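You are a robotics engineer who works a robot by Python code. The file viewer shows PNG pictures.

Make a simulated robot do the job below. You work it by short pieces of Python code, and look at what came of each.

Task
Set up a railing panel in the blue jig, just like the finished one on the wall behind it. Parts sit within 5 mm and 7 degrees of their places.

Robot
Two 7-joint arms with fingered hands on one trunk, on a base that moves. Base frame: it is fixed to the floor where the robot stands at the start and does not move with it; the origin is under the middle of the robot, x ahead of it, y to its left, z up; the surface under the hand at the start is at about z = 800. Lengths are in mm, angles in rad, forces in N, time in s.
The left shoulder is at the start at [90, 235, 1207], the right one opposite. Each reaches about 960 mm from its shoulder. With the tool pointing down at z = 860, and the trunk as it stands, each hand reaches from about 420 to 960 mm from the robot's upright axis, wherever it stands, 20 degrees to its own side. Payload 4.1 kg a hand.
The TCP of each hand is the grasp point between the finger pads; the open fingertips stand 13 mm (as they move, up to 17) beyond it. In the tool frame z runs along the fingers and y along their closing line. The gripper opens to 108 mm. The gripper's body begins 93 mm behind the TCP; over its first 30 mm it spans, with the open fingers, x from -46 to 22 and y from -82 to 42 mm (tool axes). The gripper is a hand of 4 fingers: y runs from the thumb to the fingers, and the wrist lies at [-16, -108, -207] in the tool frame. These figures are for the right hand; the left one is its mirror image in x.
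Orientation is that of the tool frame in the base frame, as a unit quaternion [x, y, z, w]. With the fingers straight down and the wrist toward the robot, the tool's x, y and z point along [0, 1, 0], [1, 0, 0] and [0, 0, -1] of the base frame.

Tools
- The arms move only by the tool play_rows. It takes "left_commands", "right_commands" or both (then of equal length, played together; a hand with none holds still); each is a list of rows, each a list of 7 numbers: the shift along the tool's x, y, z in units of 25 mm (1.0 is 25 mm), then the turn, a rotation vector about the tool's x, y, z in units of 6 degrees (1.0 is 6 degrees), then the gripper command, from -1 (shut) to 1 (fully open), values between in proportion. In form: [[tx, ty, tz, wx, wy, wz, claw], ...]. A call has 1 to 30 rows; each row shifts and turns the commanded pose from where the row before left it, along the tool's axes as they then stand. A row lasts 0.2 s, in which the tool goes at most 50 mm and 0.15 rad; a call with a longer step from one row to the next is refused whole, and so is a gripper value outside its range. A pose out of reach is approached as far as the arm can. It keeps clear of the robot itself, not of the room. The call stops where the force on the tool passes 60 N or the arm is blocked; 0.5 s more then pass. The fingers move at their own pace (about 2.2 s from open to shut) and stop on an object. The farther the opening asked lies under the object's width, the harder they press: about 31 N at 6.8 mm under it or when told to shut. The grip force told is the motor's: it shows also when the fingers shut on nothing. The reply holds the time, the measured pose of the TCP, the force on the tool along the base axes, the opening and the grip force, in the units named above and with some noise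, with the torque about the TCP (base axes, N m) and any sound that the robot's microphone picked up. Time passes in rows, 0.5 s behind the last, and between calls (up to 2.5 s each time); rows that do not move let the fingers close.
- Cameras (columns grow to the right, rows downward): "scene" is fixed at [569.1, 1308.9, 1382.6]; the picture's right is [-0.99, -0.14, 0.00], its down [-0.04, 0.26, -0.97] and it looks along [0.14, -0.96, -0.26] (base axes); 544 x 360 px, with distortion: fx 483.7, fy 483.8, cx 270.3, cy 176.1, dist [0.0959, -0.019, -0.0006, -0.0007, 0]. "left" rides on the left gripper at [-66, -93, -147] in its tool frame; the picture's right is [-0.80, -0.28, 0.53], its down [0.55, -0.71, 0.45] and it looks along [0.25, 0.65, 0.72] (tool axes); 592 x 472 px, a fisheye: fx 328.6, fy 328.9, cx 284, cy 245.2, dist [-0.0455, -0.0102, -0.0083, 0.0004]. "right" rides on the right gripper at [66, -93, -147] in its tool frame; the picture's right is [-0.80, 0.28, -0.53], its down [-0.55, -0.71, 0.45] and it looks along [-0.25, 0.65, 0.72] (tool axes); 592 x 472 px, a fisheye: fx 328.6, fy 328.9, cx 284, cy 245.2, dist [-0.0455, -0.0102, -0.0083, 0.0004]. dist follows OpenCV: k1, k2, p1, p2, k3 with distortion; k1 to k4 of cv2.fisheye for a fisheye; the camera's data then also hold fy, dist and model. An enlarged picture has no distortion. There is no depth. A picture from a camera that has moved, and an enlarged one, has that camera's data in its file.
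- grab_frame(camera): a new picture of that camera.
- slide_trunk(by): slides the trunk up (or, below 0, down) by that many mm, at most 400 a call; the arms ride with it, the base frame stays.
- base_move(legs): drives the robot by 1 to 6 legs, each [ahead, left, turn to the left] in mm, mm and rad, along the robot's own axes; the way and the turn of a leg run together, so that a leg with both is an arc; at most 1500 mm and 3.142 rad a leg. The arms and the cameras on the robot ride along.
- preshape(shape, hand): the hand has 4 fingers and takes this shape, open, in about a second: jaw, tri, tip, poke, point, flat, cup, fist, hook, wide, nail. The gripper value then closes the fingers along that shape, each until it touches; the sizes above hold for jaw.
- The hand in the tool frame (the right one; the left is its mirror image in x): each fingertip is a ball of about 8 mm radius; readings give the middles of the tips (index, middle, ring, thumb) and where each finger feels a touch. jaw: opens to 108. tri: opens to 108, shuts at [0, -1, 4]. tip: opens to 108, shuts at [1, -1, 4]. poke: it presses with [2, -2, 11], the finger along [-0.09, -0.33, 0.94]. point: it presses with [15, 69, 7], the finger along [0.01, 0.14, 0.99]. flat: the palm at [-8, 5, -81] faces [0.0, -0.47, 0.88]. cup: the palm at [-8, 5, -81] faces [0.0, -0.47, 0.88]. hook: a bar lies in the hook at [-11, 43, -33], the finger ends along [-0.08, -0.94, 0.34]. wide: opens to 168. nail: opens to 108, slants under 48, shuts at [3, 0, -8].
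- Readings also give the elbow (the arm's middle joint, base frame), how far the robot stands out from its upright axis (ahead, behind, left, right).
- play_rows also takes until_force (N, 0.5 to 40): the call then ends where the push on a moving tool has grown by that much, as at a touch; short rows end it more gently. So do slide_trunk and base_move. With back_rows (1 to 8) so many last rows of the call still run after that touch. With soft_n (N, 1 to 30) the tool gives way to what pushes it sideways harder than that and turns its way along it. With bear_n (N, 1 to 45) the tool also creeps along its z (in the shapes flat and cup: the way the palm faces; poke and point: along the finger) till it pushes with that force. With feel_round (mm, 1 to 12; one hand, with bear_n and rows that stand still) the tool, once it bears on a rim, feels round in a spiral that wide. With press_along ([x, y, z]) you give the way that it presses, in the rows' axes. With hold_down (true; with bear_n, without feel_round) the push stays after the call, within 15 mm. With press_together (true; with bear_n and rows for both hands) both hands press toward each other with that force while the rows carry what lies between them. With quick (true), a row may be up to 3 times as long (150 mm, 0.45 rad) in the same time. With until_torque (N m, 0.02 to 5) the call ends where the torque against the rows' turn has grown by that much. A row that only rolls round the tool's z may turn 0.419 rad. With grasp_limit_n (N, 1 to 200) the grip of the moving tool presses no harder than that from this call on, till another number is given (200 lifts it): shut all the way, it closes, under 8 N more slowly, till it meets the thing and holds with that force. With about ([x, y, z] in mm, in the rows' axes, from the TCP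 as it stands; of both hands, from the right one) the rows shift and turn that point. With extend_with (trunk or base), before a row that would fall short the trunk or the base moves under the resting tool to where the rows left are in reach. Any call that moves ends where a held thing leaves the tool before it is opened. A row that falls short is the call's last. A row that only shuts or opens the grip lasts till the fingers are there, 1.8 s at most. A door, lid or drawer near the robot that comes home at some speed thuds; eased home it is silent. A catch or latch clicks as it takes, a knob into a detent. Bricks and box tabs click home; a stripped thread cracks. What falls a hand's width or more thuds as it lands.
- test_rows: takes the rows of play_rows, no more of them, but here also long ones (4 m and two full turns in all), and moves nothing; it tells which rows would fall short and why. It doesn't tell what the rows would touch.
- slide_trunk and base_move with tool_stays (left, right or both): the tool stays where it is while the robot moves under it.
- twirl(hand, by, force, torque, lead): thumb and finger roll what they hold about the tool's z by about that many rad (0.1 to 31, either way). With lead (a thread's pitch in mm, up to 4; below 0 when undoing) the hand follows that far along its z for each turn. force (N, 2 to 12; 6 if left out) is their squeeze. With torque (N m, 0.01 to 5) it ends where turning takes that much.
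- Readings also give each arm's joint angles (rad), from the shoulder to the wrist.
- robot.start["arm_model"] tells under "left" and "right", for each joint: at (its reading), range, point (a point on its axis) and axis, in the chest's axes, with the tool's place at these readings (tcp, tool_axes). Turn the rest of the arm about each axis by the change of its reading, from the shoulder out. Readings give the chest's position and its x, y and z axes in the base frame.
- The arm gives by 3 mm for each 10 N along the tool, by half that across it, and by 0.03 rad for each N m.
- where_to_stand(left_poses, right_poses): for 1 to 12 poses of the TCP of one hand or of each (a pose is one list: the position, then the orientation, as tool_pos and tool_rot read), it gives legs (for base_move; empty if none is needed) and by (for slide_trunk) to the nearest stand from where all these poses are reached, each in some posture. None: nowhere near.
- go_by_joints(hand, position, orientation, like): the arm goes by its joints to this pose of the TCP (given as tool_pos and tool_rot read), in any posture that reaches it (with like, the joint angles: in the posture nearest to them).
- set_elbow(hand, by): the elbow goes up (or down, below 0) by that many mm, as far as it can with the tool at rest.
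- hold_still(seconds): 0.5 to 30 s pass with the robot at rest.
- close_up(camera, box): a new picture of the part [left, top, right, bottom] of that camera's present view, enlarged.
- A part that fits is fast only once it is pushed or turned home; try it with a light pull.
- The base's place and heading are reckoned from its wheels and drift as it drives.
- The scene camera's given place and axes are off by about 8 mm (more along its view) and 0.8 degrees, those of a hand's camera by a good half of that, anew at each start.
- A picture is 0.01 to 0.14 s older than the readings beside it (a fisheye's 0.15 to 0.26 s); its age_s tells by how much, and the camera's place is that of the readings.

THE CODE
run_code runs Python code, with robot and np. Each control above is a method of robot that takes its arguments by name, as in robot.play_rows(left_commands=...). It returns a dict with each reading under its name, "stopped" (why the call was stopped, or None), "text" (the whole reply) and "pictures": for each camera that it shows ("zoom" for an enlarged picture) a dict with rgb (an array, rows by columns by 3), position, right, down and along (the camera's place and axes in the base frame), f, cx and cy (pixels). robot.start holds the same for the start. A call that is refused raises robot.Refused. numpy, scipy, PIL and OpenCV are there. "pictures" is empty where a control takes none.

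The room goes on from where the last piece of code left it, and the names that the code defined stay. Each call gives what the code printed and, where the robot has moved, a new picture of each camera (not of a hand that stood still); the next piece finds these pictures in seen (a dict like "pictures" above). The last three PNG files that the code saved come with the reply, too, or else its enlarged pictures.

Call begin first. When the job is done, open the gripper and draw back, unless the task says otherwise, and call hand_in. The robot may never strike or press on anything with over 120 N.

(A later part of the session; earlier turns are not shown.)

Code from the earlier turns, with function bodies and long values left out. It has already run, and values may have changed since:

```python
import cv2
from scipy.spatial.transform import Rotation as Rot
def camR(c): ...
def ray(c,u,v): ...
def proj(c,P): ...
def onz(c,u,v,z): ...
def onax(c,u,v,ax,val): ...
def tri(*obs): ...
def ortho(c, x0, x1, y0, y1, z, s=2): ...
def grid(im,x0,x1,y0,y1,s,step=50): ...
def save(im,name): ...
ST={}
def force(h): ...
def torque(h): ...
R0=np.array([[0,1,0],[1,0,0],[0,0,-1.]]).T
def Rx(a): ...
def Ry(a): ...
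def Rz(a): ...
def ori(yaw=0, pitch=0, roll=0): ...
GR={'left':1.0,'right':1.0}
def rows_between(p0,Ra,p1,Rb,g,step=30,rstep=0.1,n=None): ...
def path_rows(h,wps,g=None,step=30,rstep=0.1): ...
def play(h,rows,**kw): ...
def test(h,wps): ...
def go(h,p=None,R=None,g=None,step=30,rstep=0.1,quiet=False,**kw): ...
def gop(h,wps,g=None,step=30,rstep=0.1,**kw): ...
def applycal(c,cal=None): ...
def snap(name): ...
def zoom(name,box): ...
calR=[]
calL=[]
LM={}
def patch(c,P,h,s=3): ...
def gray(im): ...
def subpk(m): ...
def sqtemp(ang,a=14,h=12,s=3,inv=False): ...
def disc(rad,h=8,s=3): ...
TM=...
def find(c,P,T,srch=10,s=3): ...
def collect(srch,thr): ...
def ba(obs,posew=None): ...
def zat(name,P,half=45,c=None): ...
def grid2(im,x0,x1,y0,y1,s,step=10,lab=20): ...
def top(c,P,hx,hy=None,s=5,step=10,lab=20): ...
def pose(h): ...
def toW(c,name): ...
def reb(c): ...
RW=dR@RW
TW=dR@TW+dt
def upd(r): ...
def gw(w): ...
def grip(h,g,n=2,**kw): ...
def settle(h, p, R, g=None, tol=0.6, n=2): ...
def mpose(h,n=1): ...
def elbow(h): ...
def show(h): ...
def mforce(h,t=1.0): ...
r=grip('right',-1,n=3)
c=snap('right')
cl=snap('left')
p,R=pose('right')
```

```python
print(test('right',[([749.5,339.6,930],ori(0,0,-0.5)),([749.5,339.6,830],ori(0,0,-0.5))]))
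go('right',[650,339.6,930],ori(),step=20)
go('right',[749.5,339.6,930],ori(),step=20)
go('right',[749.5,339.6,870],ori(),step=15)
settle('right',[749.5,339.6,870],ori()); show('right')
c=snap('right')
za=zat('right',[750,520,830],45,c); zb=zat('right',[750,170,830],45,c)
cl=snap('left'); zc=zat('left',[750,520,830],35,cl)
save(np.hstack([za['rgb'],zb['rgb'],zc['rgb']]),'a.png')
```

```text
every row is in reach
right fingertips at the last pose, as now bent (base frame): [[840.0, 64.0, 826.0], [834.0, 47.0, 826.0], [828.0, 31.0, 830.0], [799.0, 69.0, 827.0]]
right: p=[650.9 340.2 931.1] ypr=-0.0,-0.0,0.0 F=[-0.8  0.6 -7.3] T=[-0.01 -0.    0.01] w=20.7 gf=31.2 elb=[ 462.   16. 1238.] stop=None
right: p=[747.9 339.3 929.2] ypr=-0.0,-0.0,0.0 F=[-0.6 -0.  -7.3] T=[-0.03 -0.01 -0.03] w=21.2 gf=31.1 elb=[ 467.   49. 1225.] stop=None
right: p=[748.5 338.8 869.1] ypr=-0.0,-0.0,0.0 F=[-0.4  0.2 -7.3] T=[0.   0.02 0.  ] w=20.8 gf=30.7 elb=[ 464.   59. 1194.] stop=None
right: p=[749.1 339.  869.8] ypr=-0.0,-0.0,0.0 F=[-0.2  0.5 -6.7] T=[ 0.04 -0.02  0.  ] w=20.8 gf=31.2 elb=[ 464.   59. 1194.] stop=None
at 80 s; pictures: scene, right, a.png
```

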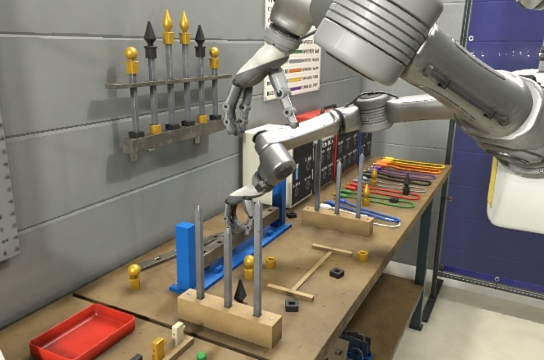

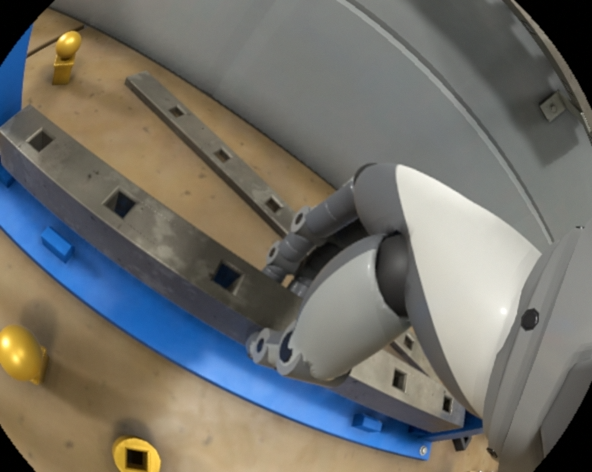

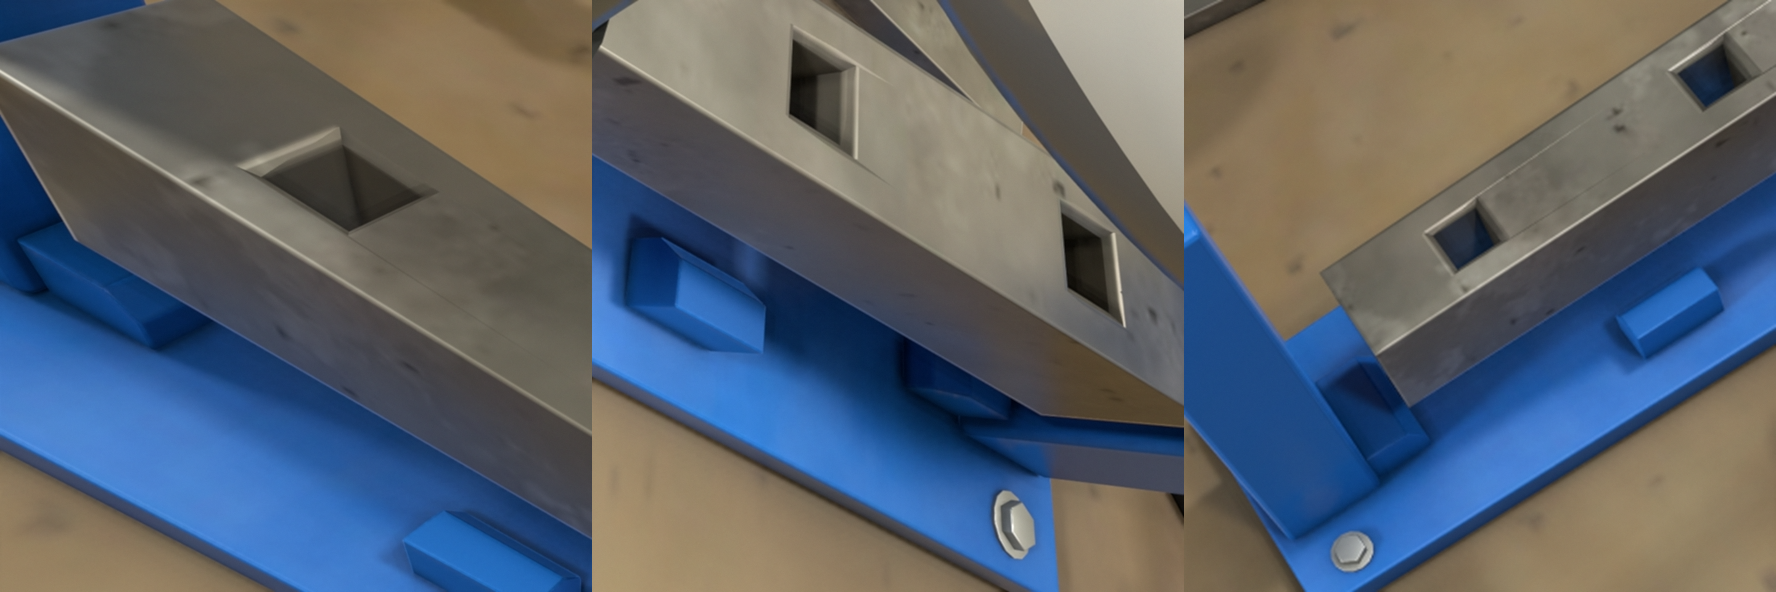

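```python
go('right',[749.5,339.4,850],ori(),step=5,until_force=5)
go('right',[749.5,339.4,826],ori(),step=3,until_force=10)
print(mforce('right'),torque('right'));show('right')
c=snap('right')
za=zat('right',[750,520,830],45,c); zb=zat('right',[750,170,830],45,c)
cl=snap('left'); zc=zat('left',[750,520,830],35,cl)
save(np.hstack([za['rgb'],zb['rgb'],zc['rgb']]),'a.png')
```

```text
right: p=[750.2 340.7 852.6] ypr=-0.0,-0.0,0.0 F=[-0.9 -0.2 -5.5] T=[ 0.03 -0.02 -0.02] w=21.8 gf=30.9 elb=[ 466.   65. 1181.] stop=stopped in row 4 (right hand): the force on the tool changed by as much as was asked; the commanded pose now lies on the row's line, as far along as the tool got
right: p=[749.2 341.1 850.2] ypr=-0.0,-0.0,0.0 F=[ 1.   0.  -7.3] T=[ 0.01 -0.02  0.  ] w=20.9 gf=31.2 elb=[ 466.   65. 1181.] stop=stopped in row 4 (right hand): the force on the tool changed by as much as was asked; the commanded pose now lies on the row's line, as far along as the tool got
[ 0.07 -0.09 -7.27] [-0.   -0.02  0.  ]
right: p=[749.7 341.1 850.7] ypr=-0.0,-0.0,0.0 F=[ 0.1 -0.2 -7.1] T=[-0.   -0.02  0.  ] w=20.9 gf=30.5 elb=[ 466.   65. 1181.] stop=None
at 84 s; pictures: scene, right, a.png
```

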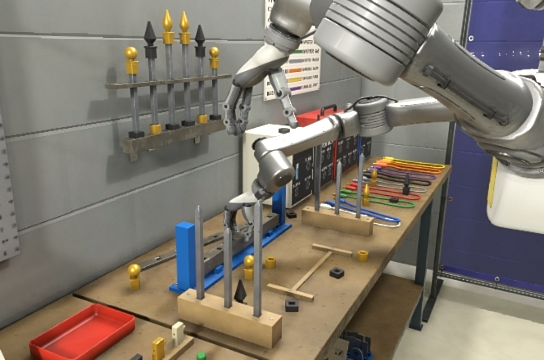

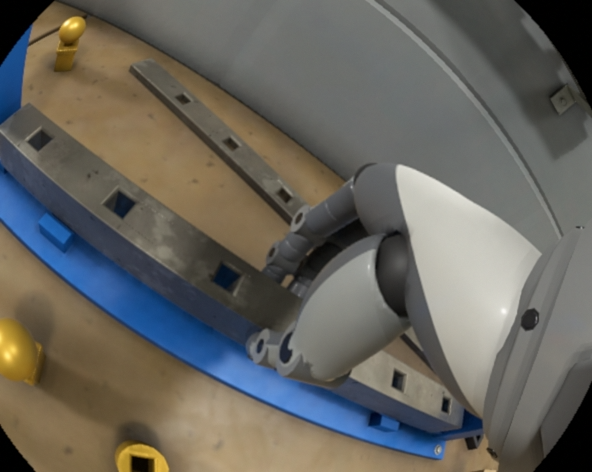

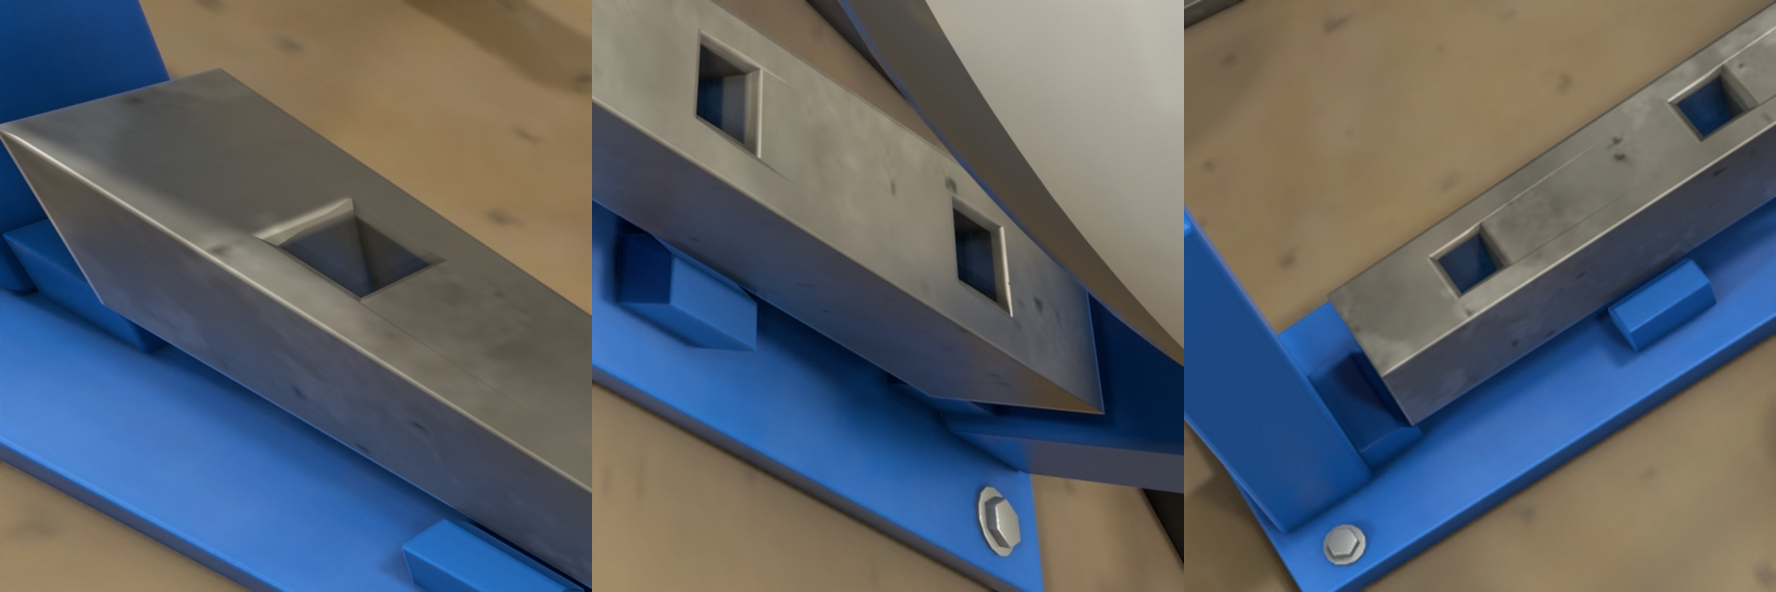

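```python
for z in [847,843,839,835,832,830,828]:
    go('right',[749.5,339.4,z],ori(),step=2,quiet=True)
    F=mforce('right',0.5); print(pose('right')[0].round(1),F.round(1),torque('right').round(2))
    if F[2]>0: break
c=snap('right')
za=zat('right',[750,520,830],45,c); zb=zat('right',[750,170,830],45,c)
cl=snap('left'); zc=zat('left',[750,520,830],35,cl)
save(np.hstack([za['rgb'],zb['rgb'],zc['rgb']]),'a.png')
```

```text
[751.3 337.1 846.7] [ 2.   0.4 -5.5] [ 0.03 -0.04  0.03]
[750.5 339.5 843.5] [ 5.6 -1.6 -4. ] [ 0.08 -0.12  0.  ]
[751.1 340.4 842.3] [ 9.1 -1.6  1.4] [ 0.03 -0.15  0.11]
at 89 s; pictures: scene, right, a.png
```

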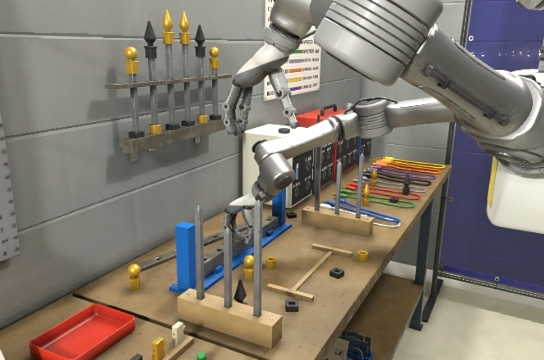

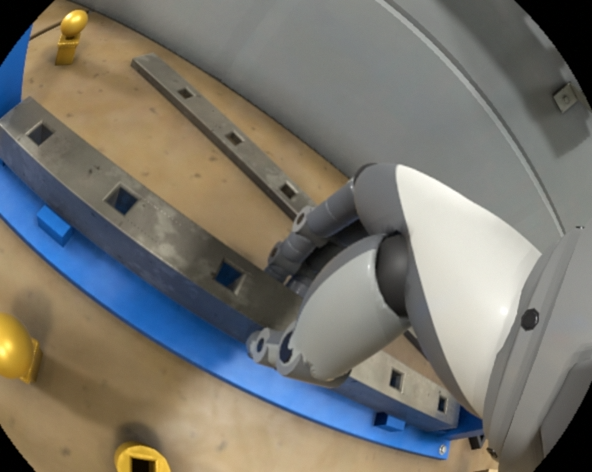

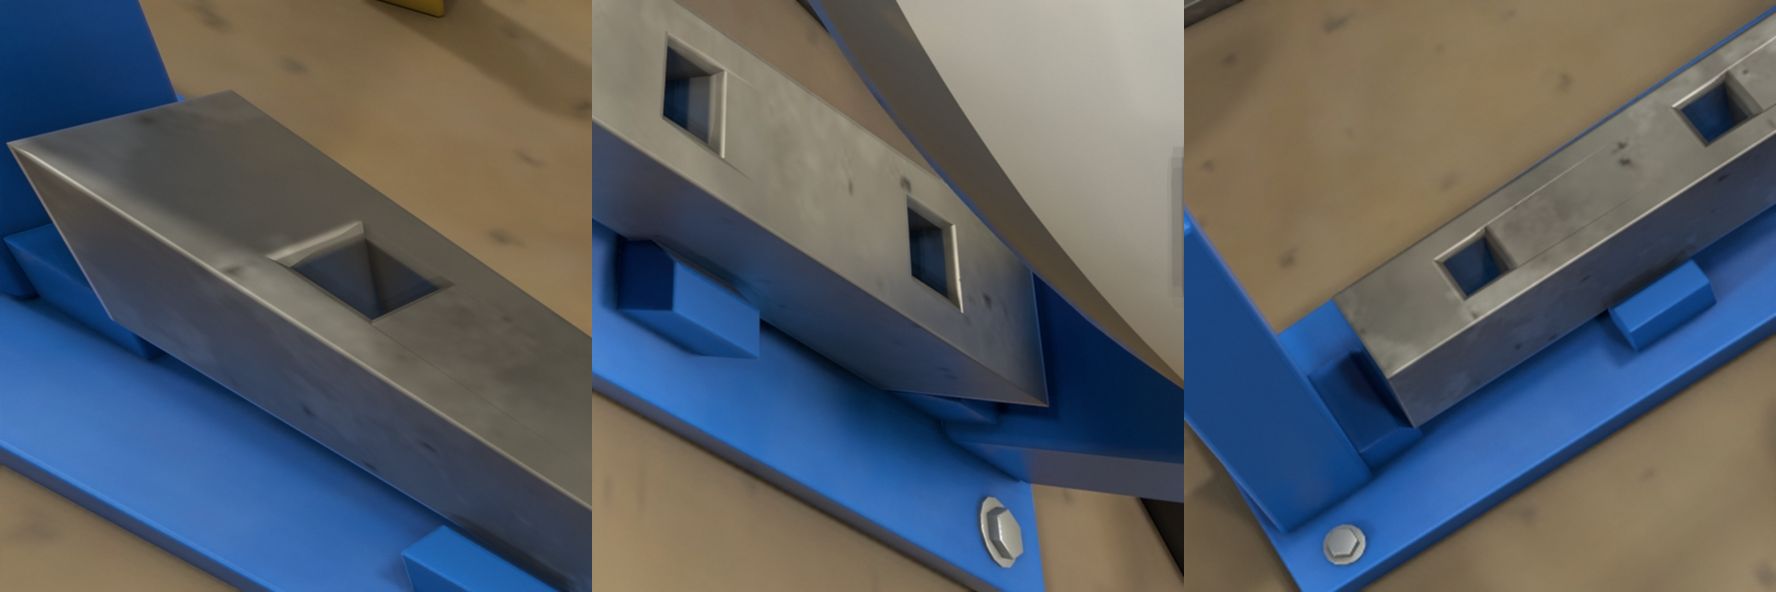

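```python
def rel(h,d,rot=None,n=1,g=None,**kw):
    p,R=pose(h); R1=R if rot is None else Rot.from_rotvec(np.radians(rot)).as_matrix()@R
    return play(h,rows_between(p,R,p+np.array(d,float),R1,GR[h] if g is None else g,n=n),**kw)
F=mforce('right',0.5)
for i in range(12):
    d=np.array([F[0]*0.25,F[1]*0.25,-2.5 if F[2]<0 else (0 if np.hypot(F[0],F[1])>3 else -1)])
    rel('right',d); F=mforce('right',0.5); print(pose('right')[0].round(1),F.round(1),torque('right').round(2))
    if F[2]>4 and np.hypot(F[0],F[1])<3: break
print(ST['right_touch'])
c=snap('right')
za=zat('right',[750,520,830],45,c); zb=zat('right',[750,170,830],45,c)
cl=snap('left'); zc=zat('left',[750,520,830],35,cl)
save(np.hstack([za['rgb'],zb['rgb'],zc['rgb']]),'a.png')
```

```text
[750.8 339.3 841.8] [ 7.  -0.7  0.6] [ 0.06 -0.03  0.08]
[751.  340.3 837.4] [ 3.6 -0.7 -6.8] [ 0.01 -0.11  0.12]
[751.5 339.9 836.9] [ 1.7 -0.2 -2.6] [ 0.01 -0.03  0.06]
[751.3 339.6 837.6] [-0.3 -1.8  2.4] [-0.01  0.03  0.07]
[751.3 339.6 837.5] [ 1.5 -1.1  4.4] [-0.    0.04  0.03]
[[8.9, 13.0, 4.8], [-9.7, 12.5, 3.7], [-26.8, 13.2, 0.0], [-0.2, -17.1, 2.9]]
at 95 s; pictures: scene, right, a.png
```

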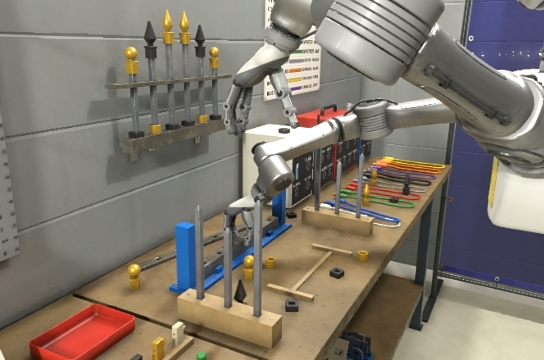

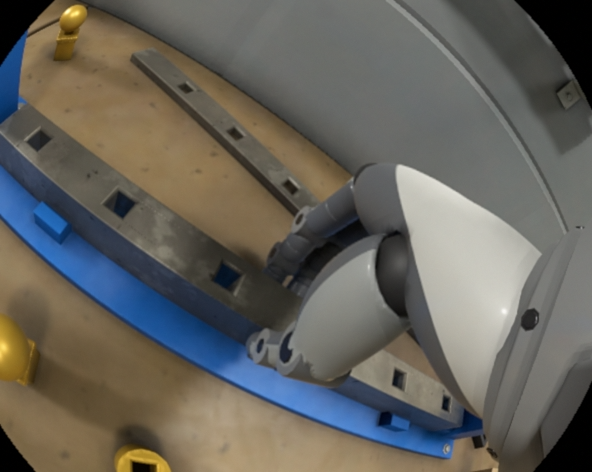

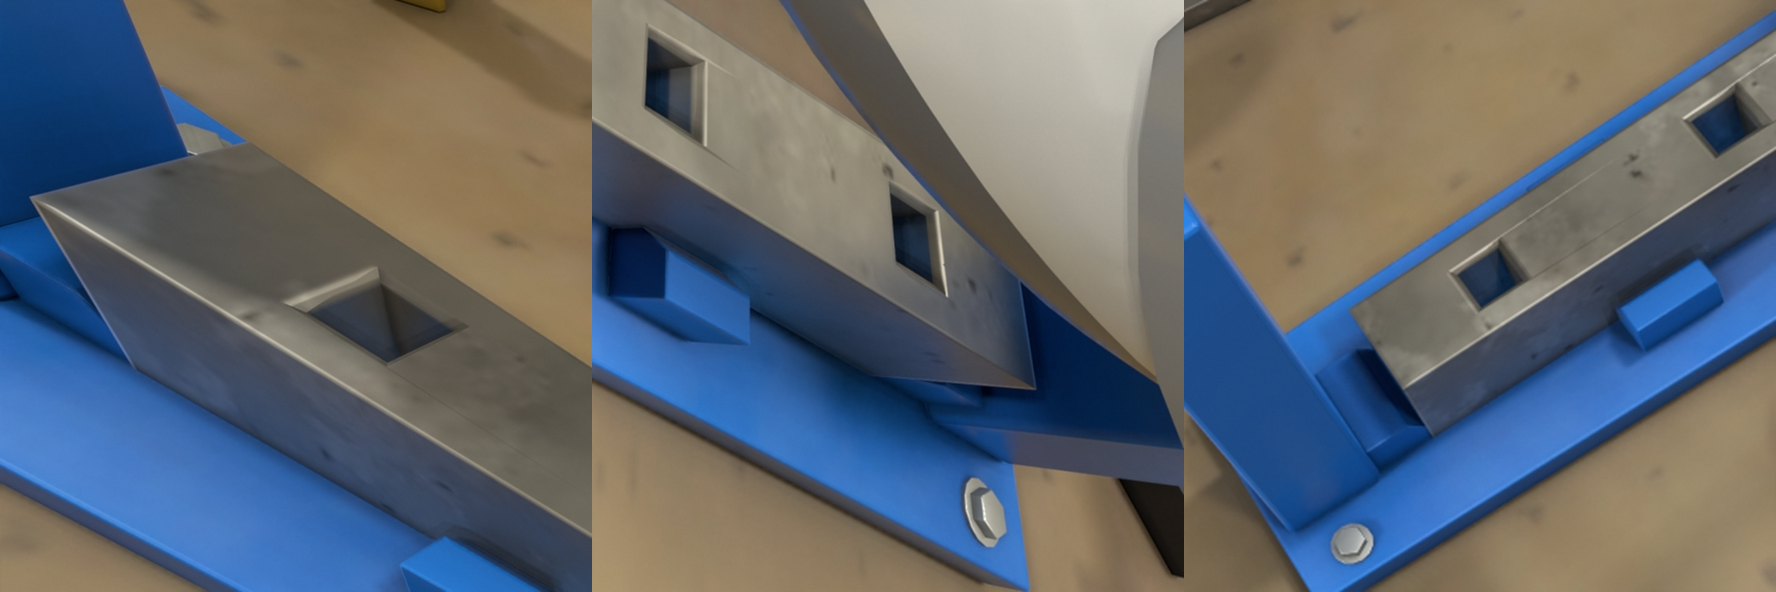

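```python
rel('right',[0,0,1])
grip('right',gw(60))
go('right',[750,339,930],ori(),step=20)
go('right',[640,300,1020],ori(-15,-10,0)); upd(robot.hold_still(seconds=0.5))
c=snap('right'); cl=snap('left')
za=zat('right',[750,530,830],40,c); zb=zat('right',[750,400,830],40,c);  zc=zat('left',[750,520,830],35,cl)
save(np.hstack([za['rgb'],zb['rgb'],zc['rgb']]),'a.png')
def trilm(P,T,cams,srch=6,it=2,thr=0.7):
    P=np.array(P,float)
    for _ in range(it):
        obs=[]
        for c in cams:
            sc,Q=find(c,P,T,srch)
            if sc>thr: obs.append((c,*proj(c,Q)[0]))
        if len(obs)<2: return None,len(obs)
        P,e=tri(*obs)
    return P,e
HY=[513,443,373,303,233,163]
for y in HY: print(y,trilm([750,y,843],sqtemp(0),[c,cl]))
```

```text
right: p=[750.8 339.8 837.9] ypr=-0.2,-0.3,-0.5 F=[ 0.5  0.3 -0.3] T=[ 0.   -0.01 -0.01] w=58.9 gf=0.1 elb=[ 465.   72. 1175.] stop=None
   tips [[8.6, 36.6, 5.3], [-8.9, 37.8, 3.8], [-27.1, 37.6, 0.4], [-3.6, -38.1, 2.9]] {}
right: p=[751.1 337.4 926.9] ypr=-0.0,-0.1,0.3 F=[ 0.5  0.1 -0.4] T=[ 0.   -0.01  0.01] w=58.8 gf=0.2 elb=[ 467.   48. 1232.] stop=None
right: p=[ 638.5  300.2 1019.6] ypr=-14.9,-9.7,0.1 F=[0.4 0.4 0. ] T=[-0.   -0.02 -0.05] w=58.8 gf=0.1 elb=[ 454.   -5. 1295.] stop=None
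513 (array([748.49, 511.04, 847.41]), array([0.26, 0.26]))
443 (array([746.88, 442.18, 849.33]), array([0.2, 0.2]))
373 (array([746.11, 374.18, 851.83]), array([0.07, 0.07]))
303 (array([743.56, 306.9 , 856.59]), array([0.18, 0.18]))
233 (None, 1)
163 (None, 1)
at 103 s; pictures: scene, right, a.png
```

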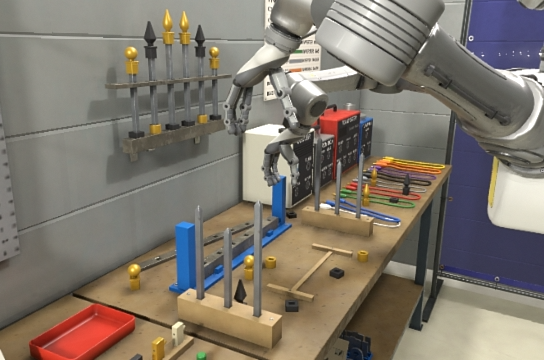

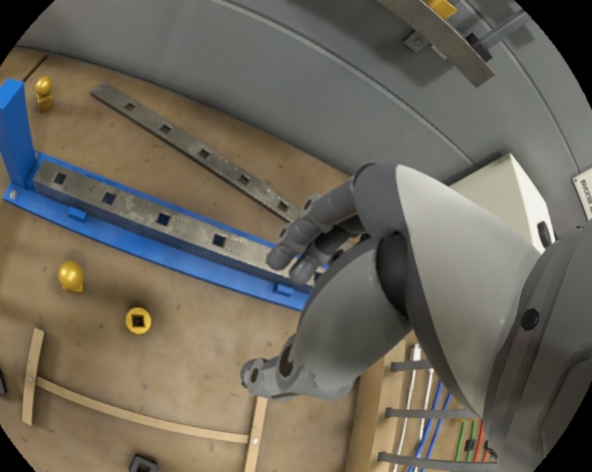

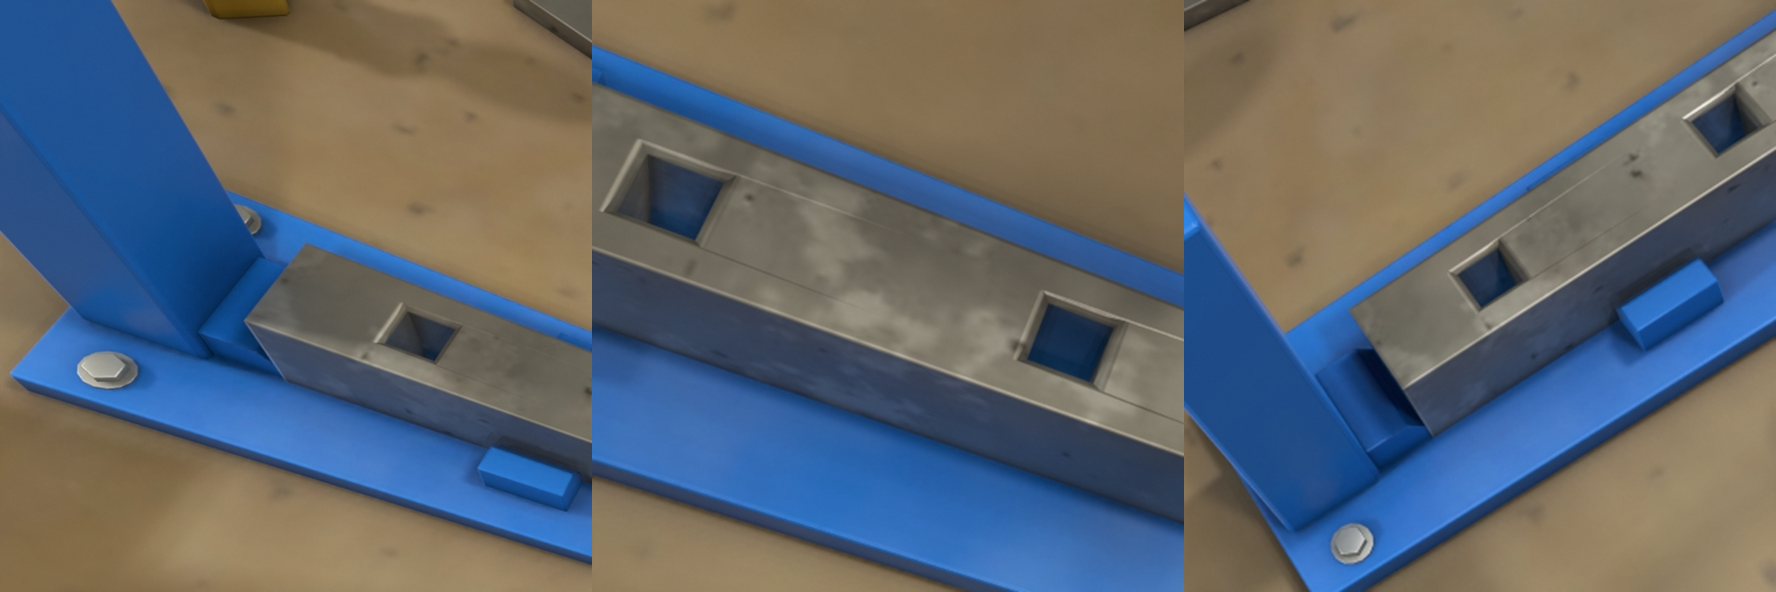

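```python
V=[c]
for p,R in [([700,150,1130],ori(-35,-20,0)),([740,260,1080],ori(-35,-25,0)),([680,380,1040],ori(-35,-20,0))]:
    print(test('right',[(p,R)]).split('\n')[0])
    if p[1]==150: go('right',[640,260,1130],ori(-25,-15,0),quiet=True)
    go('right',p,R); upd(robot.hold_still(seconds=0.5)); V.append(snap('right'))
    if p[1]==150: zb=zat('right',[750,150,830],35,V[-1]); zt=zat('right',[830,110,805],35,V[-1])
    if p[1]==260: zt2=zat('right',[870,290,805],40,V[-1])
for y in HY: print(y,trilm([750,y,845],sqtemp(0),V))
for i in range(6): print(i,trilm(LM['t%d'%i],sqtemp(-12.5,16),V))
save(np.hstack([zb['rgb'],zt['rgb'],zt2['rgb']]),'a.png')
save(np.hstack([v['rgb'] for v in V[1:]]),'b.png')
```

```text
every row is in reach
right: p=[ 697.1  148.3 1129.8] ypr=-35.1,-20.2,0.3 F=[-0.2 -0.1 -0.5] T=[-0.02 -0.02  0.01] w=58.8 gf=0.0 elb=[ 414.  -79. 1337.] stop=None
every row is in reach
right: p=[ 739.8  262.8 1078. ] ypr=-35.2,-24.8,-0.3 F=[0.3 0.6 0. ] T=[ 0.    0.   -0.02] w=58.8 gf=0.1 elb=[ 466.   36. 1301.] stop=None
every row is in reach
right: p=[ 681.1  379.7 1041.2] ypr=-35.1,-20.4,0.2 F=[-0.8  0.8  0. ] T=[-0.02 -0.01 -0.01] w=58.8 gf=0.0 elb=[ 469.   98. 1294.] stop=None
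513 (array([750.68, 512.92, 841.55]), array([0.79, 0.83, 0.88]))
443 (array([750.4 , 443.56, 841.14]), array([0.45, 0.43, 0.64]))
373 (array([750.44, 373.93, 841.2 ]), array([0.55, 0.92, 0.66, 0.27]))
303 (array([750.5 , 303.67, 840.8 ]), array([0.44, 1.12, 0.8 , 0.09]))
233 (array([750.42, 233.14, 839.51]), array([1.16, 1.16]))
163 (array([750.86, 162.82, 838.83]), array([1.19, 1.19]))
0 (array([915.37, 490.31, 806.37]), array([0.86, 0.82, 0.37]))
1 (array([899.97, 421.95, 805.85]), array([0.9 , 1.12, 0.96, 0.16]))
2 (array([884.84, 353.59, 805.53]), array([0.73, 0.98, 0.97, 0.44]))
3 (array([870.18, 285.34, 805.26]), array([0.78, 0.99, 1.16, 0.56]))
4 (array([854.81, 216.93, 805.29]), array([0.26, 1.04, 1.28, 0.36]))
5 (array([839.72, 148.27, 805.65]), array([1.26, 1.26]))
at 110 s; pictures: scene, right, a.png, b.png
```

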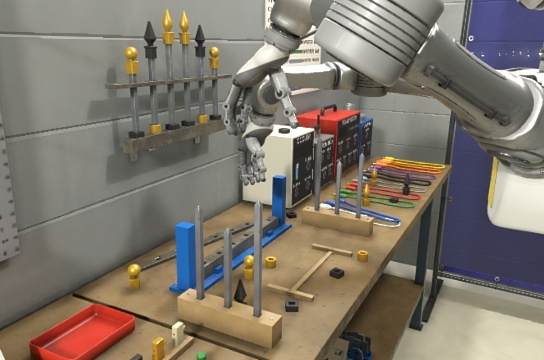

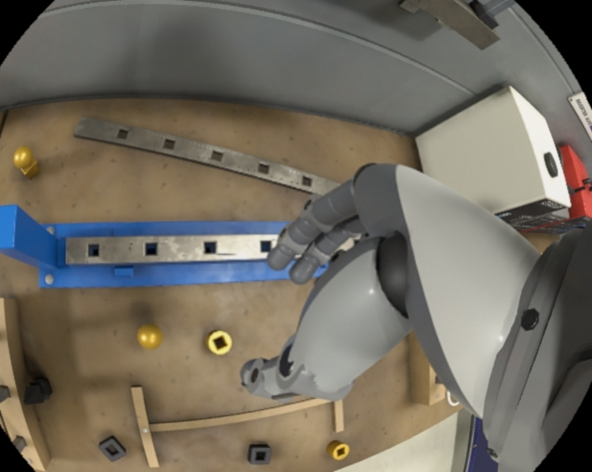

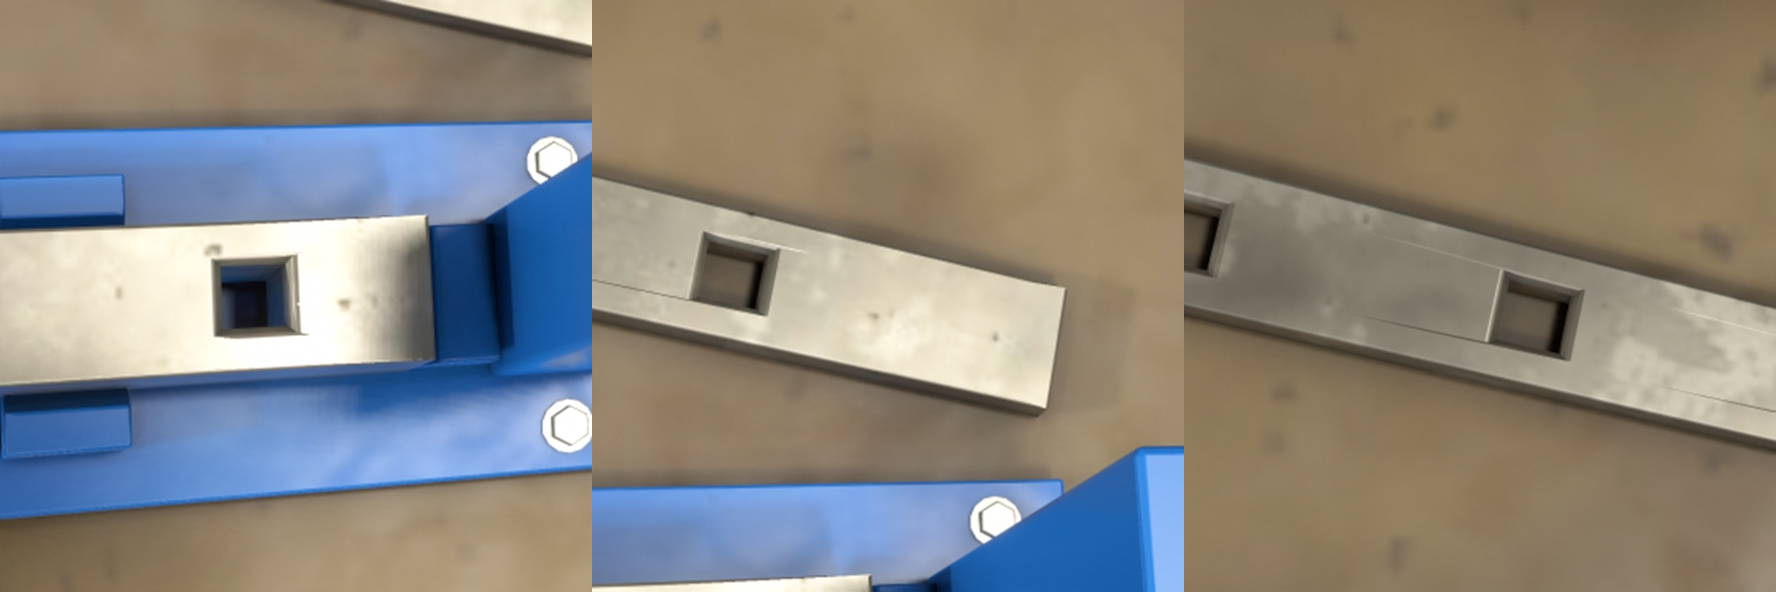

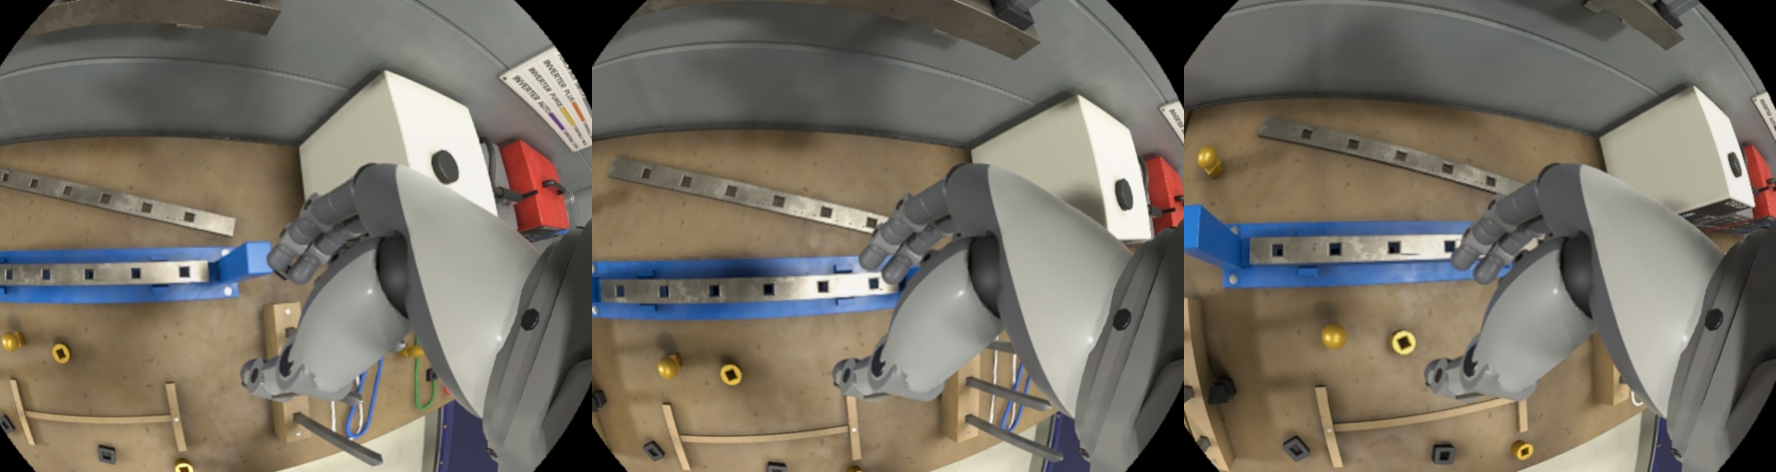

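```python
r=upd(robot.preshape(shape='nail',hand='right')); print(ST['right_fingertips'])
for w in (46,40,30): grip('right',gw(w))
grip('right',gw(44))
print(test('right',[([877,319,950],ori(-12.5)),([877,319,800],ori(-12.5))]))
print(test('right',[([877,319,950],ori(-12.5,10)),([877,319,800],ori(-12.5,10))]))
print(robot.where_to_stand(right_poses=[[*(RW.T@(np.array([877,319,800])-TW)),*Rot.from_matrix(RW.T@ori(-12.5)).as_quat()]]))
zz=zoom('right',[220,200,380,420])
```

```text
[[1.1, 59.7, 3.9], [-9.6, -5.6, -47.0], [-27.1, -7.6, -57.7], [-7.6, -61.1, 1.2]]
right: p=[ 679.9  379.3 1041.7] ypr=-35.2,-20.5,0.4 F=[-0.5  0.2 -0.5] T=[ 0.01 -0.03  0.02] w=46.8 gf=0.1 elb=[ 469.   98. 1294.] stop=None
   tips [[0.3, 31.0, -7.3], [-9.9, -3.9, -50.8], [-27.2, -7.5, -57.9], [-1.8, -30.9, -9.5]] {}
right: p=[ 679.9  379.3 1041.7] ypr=-35.2,-20.5,0.4 F=[ 0.3  0.9 -0.7] T=[ 0.02 -0.02  0.  ] w=39.3 gf=0.0 elb=[ 469.   98. 1294.] stop=None
   tips [[1.3, 27.4, -7.8], [-9.2, -3.4, -50.7], [-27.4, -7.9, -60.0], [-0.8, -28.0, -8.7]] {}
right: p=[ 679.9  379.3 1041.7] ypr=-35.2,-20.5,0.4 F=[-0.3  0.1 -0.8] T=[0.02 0.02 0.  ] w=30.5 gf=0.1 elb=[ 469.   98. 1294.] stop=None
   tips [[1.6, 23.7, -8.1], [-9.2, -3.4, -50.7], [-27.4, -7.9, -60.0], [-0.3, -22.9, -9.7]] {}
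right: p=[ 679.9  379.3 1041.7] ypr=-35.2,-20.5,0.4 F=[ 0.4  0.  -0.2] T=[ 0.03  0.01 -0.01] w=43.7 gf=0.0 elb=[ 469.   98. 1294.] stop=None
   tips [[0.2, 29.2, -8.3], [-9.2, -3.4, -50.7], [-27.4, -7.9, -60.0], [-0.2, -30.0, -9.3]] {}
right hand would fall short: row 3, 4, 5 (row 3: joint 4 at its end (1 is at the shoulder); short by 9.0 mm and 0.017 rad; the last pose is in reach with the trunk moved by -100.0 mm; with extend_with the robot looks for a place from which the rows are in reach)
right fingertips at the last pose, as now bent (base frame): [[960.0, -16.0, 810.0], [926.0, -6.0, 852.0], [914.0, -19.0, 862.0], [909.0, 15.0, 810.0]]
right hand would fall short: row 5 (row 5: joint 4 at its end (1 is at the shoulder); short by 52.0 mm and 0.0 rad; the last pose is in reach with the trunk moved by -50.0 mm; with extend_with the robot looks for a place from which the rows are in reach)
right fingertips at the last pose, as now bent (base frame): [[959.0, -15.0, 815.0], [919.0, -1.0, 851.0], [905.0, -14.0, 859.0], [908.0, 15.0, 805.0]]
{'stopped': None, 'text': 'legs: [[75.0, 75.0, 0.0], [0.0, 0.0, 0.262]]\nby: -100.0', 'legs': [[75.0, 75.0, 0.0], [0.0, 0.0, 0.262]], 'by': -100.0, 'pictures': {}}
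at 116 s; pictures: scene, right, 201_zoom.png
```

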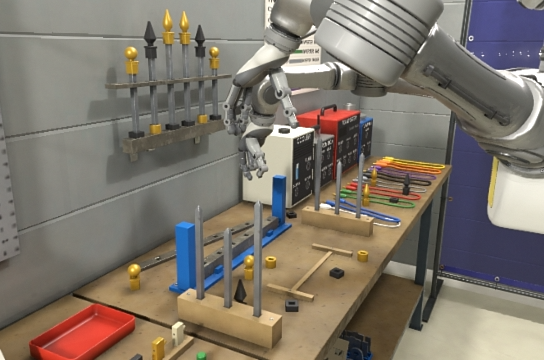

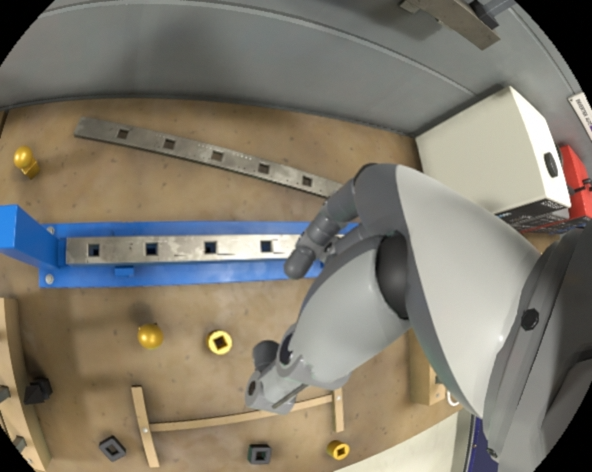

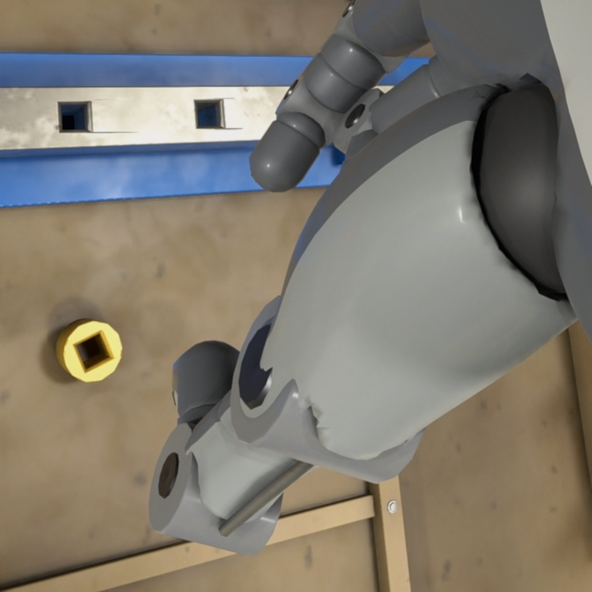

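```python
print('model corner',tri((V[3],484,48),(V[2],428,58),(V[1],268,35)))
print('model corner2',tri((V[3],499,39),(V[2],448,42),(V[1],279,14)))
print('right post top',tri((applycal(calR[1]),262,197),(applycal(calL[0]),491,65)))
print('left post top',tri((applycal(calR[0]),73,68),(applycal(calL[1]),295,192)))
print(test('left',[([480,700,1330],ori(10,0,0))]))
go('left',[480,700,1330],ori(10,0,0))
go('right',[700,325,1020],ori(-12.5))
r=upd(robot.slide_trunk(by=-100)); show('right'); show('left')
print(test('right',[([877,319,900],ori(-12.5)),([877,319,795],ori(-12.5))]))
```

```text
model corner (array([ 931.67,  126.84, 1111.7 ]), array([1.51, 2.23, 3.38]))
model corner2 (array([ 931.74,  128.12, 1139.86]), array([0.29, 2.72, 2.92]))
right post top (array([740.22, 116.48, 994.06]), array([0.62, 0.62]))
left post top (array([749.09, 569.96, 985.38]), array([3.5, 3.5]))
every row is in reach
left fingertips at the last pose, as now bent (base frame): [[743.0, 471.0, 1327.0], [747.0, 489.0, 1327.0], [750.0, 507.0, 1331.0], [625.0, 506.0, 1328.0]]
left: p=[ 480.1  698.4 1332.3] ypr=10.0,0.2,-0.1 F=[-0.2  0.2  0.3] T=[-0.    0.01  0.01] w=107.4 gf=0.1 elb=[ 146.  923. 1408.] stop=None
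right: p=[ 701.2  324.8 1021.7] ypr=-12.2,0.2,-0.1 F=[0.  0.5 0.2] T=[-0.   -0.02  0.  ] w=43.8 gf=0.0 elb=[ 463.   32. 1304.] stop=None
right: p=[700.7 324.3 921.6] ypr=-12.3,0.2,-0.1 F=[ 0.3 -0.1 -0.3] T=[0.02 0.02 0.  ] w=43.8 gf=0.2 elb=[ 461.   29. 1206.] stop=None
left: p=[ 480.7  697.3 1234.4] ypr=10.0,0.2,-0.1 F=[-0.1 -0.1  0.4] T=[-0.    0.01  0.02] w=107.4 gf=0.1 elb=[ 148.  926. 1314.] stop=None
right hand would fall short: row 3, 4 (row 3: joint 3, 4 at its end (1 is at the shoulder); short by 18.0 mm and 0.0 rad; another posture of the arm reaches the last pose; with extend_with the robot looks for a place from which the rows are in reach)
right fingertips at the last pose, as now bent (base frame): [[959.0, -15.0, 802.0], [926.0, -5.0, 845.0], [913.0, -18.0, 854.0], [908.0, 16.0, 803.0]]
at 122 s; pictures: scene, right, left
```

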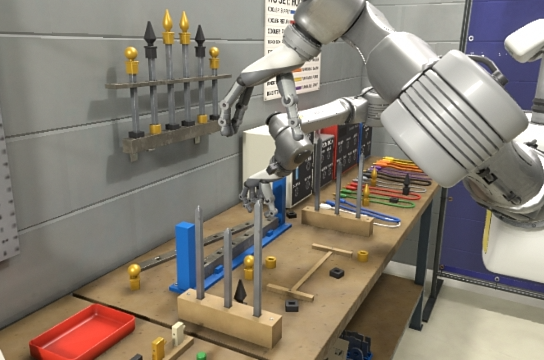

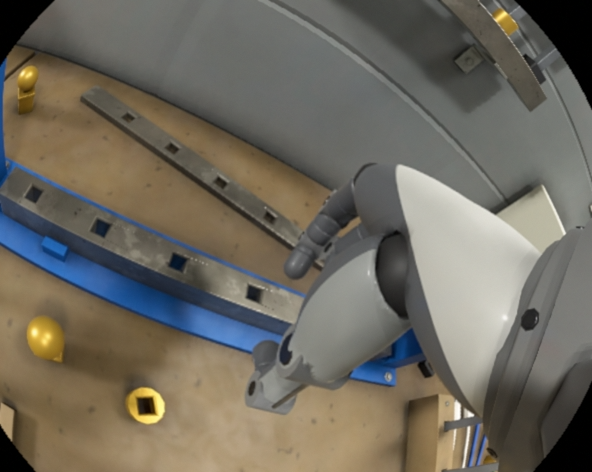

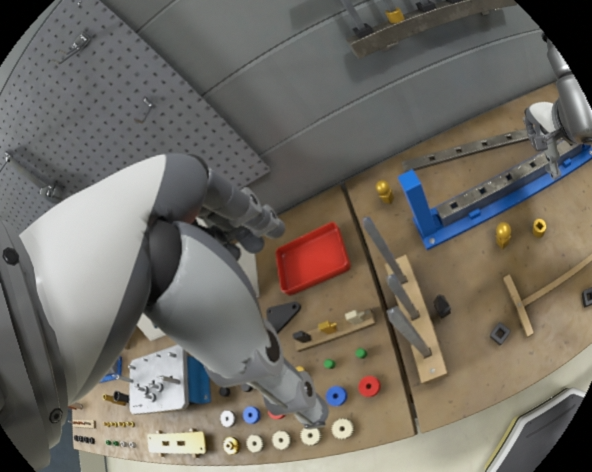

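```python
a,b=applycal(calR[2]),applycal(calL[2])
ims=[]
for z in (150,300):
    ims.append(np.hstack([grid(ortho(c_,-100,500,-50,750,z,0.7),-100,500,-50,750,0.7,100) for c_ in (a,b)]))
save(np.vstack(ims),'a.png')
```

```text
at 122 s; pictures: a.png
```

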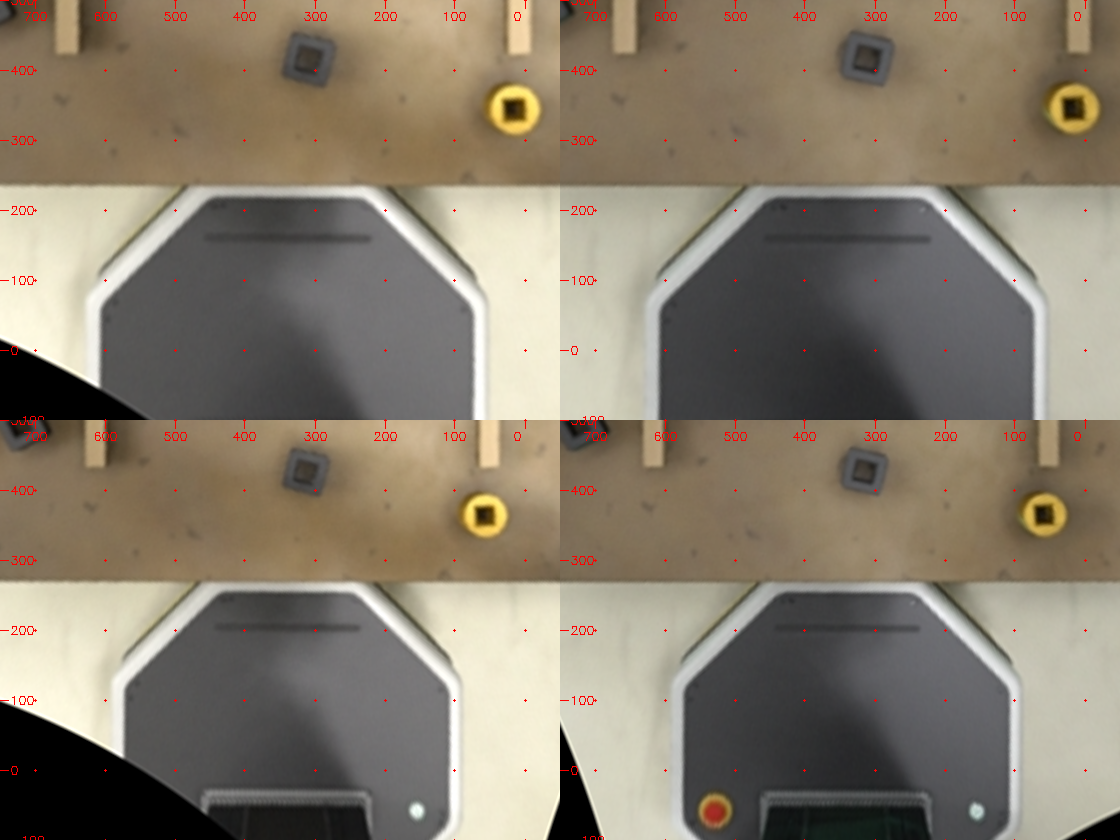

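```python
c0=snap('right')
m0=[find(c0,np.array([750.5,y,841.5]),sqtemp(0),6) for y in HY[:4]]
r=upd(robot.base_move(legs=[[60,0,0]])); print(r['stopped'],ST['robot x, y, heading']); show('right')
go('right',[700.7,324.3,921.6],ori(-12.3)); settle('right',[700.7,324.3,921.6],ori(-12.3)); show('right')
c1=snap('right')
m1=[find(c1,np.array([750.5,y,841.5]),sqtemp(0),6) for y in HY[:4]]
for a,b in zip(m0,m1): print(round(a[0],2),a[1],round(b[0],2),b[1])
print(test('right',[([877,319,900],ori(-12.5)),([877,319,790],ori(-12.5))]))
```

```text
None [167.8, 290.7, -0.343]
right: p=[757.9 323.4 920.6] ypr=-12.3,0.2,-0.1 F=[-0.6  0.3 -0.3] T=[-0.01 -0.03  0.01] w=43.8 gf=0.1 elb=[ 524.   29. 1206.] stop=None
right: p=[703.3 325.9 922.8] ypr=-12.3,0.5,-0.1 F=[-0.5  0.2  0.4] T=[ 0.01  0.03 -0.01] w=43.8 gf=0.1 elb=[ 516.   14. 1216.] stop=None
right: p=[699.6 324.6 922.2] ypr=-12.3,-0.2,0.1 F=[-0.2 -0.2 -0.6] T=[-0.01  0.02  0.01] w=43.8 gf=0.1 elb=[ 518.   13. 1216.] stop=None
0.92 [750.86 512.01 841.5 ] 0.92 [749.9  513.05 841.5 ]
0.97 [750.38 442.21 841.5 ] 0.97 [749.66 443.27 841.5 ]
0.93 [750.51 372.74 841.5 ] 0.93 [749.72 373.59 841.5 ]
0.96 [750.26 301.9  841.5 ] 0.96 [749.82 302.89 841.5 ]
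every row is in reach
right fingertips at the last pose, as now bent (base frame): [[958.0, -16.0, 799.0], [924.0, -5.0, 842.0], [911.0, -18.0, 851.0], [906.0, 15.0, 800.0]]
at 126 s; pictures: scene, left
```

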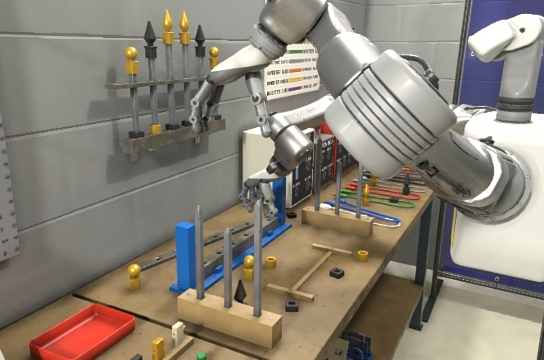

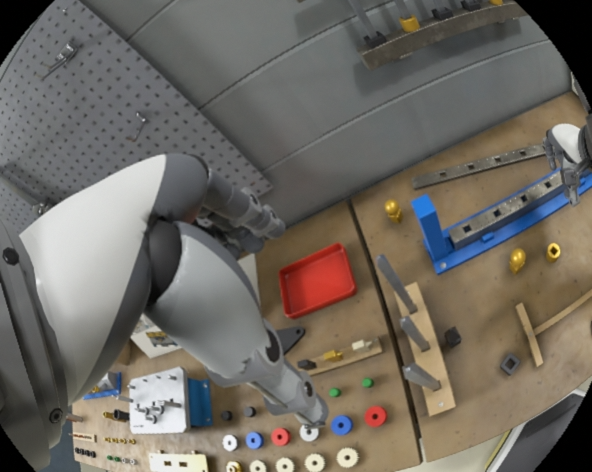

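```python
TW=TW+np.array([0.7,-1.0,0])
go('right',[877,319,910],ori(-12.5),step=25)
go('right',[877,319,835],ori(-12.5),step=15); settle('right',[877,319,835],ori(-12.5)); show('right')
c=snap('right')
for i in range(6): print(i,find(c,np.array([*LM['t%d'%i][:2],806.5]),sqtemp(-12.5,16),6))
z=zat('right',[877,340,806],70,c)
save(np.hstack([z['rgb'],top(z,[877,340,806.5],59,60,5)[:592]  if False else cv2.resize(top(z,[877,340,806.5],59,60,5),(600,592))]),'a.png')
```

```text
right: p=[874.3 319.7 910.6] ypr=-12.5,-0.3,-0.2 F=[-0.5  0.2 -0.1] T=[0.   0.02 0.01] w=43.8 gf=0.2 elb=[ 532.   90. 1176.] stop=None
right: p=[878.9 317.3 835. ] ypr=-12.5,0.3,-0.0 F=[ 0.7 -0.3  0.1] T=[-0.    0.01  0.02] w=43.8 gf=0.2 elb=[ 531.  102. 1135.] stop=None
right: p=[878.3 319.6 835.2] ypr=-12.6,0.0,0.3 F=[ 0.4  0.3 -0.6] T=[-0.03 -0.    0.  ] w=43.8 gf=0.1 elb=[ 532.  101. 1136.] stop=None
0 (0.8281278610229492, array([913.69, 488.53, 806.5 ]))
1 (0.9007288217544556, array([899.23, 420.37, 806.5 ]))
2 (0.8139374852180481, array([883.8 , 353.62, 806.5 ]))
3 (0, array([866.49, 291.18, 806.5 ]))
4 (0.9706929922103882, array([854.66, 214.23, 806.5 ]))
5 (0.9334882497787476, array([839.65, 145.7 , 806.5 ]))
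at 132 s; pictures: scene, right, a.png
```

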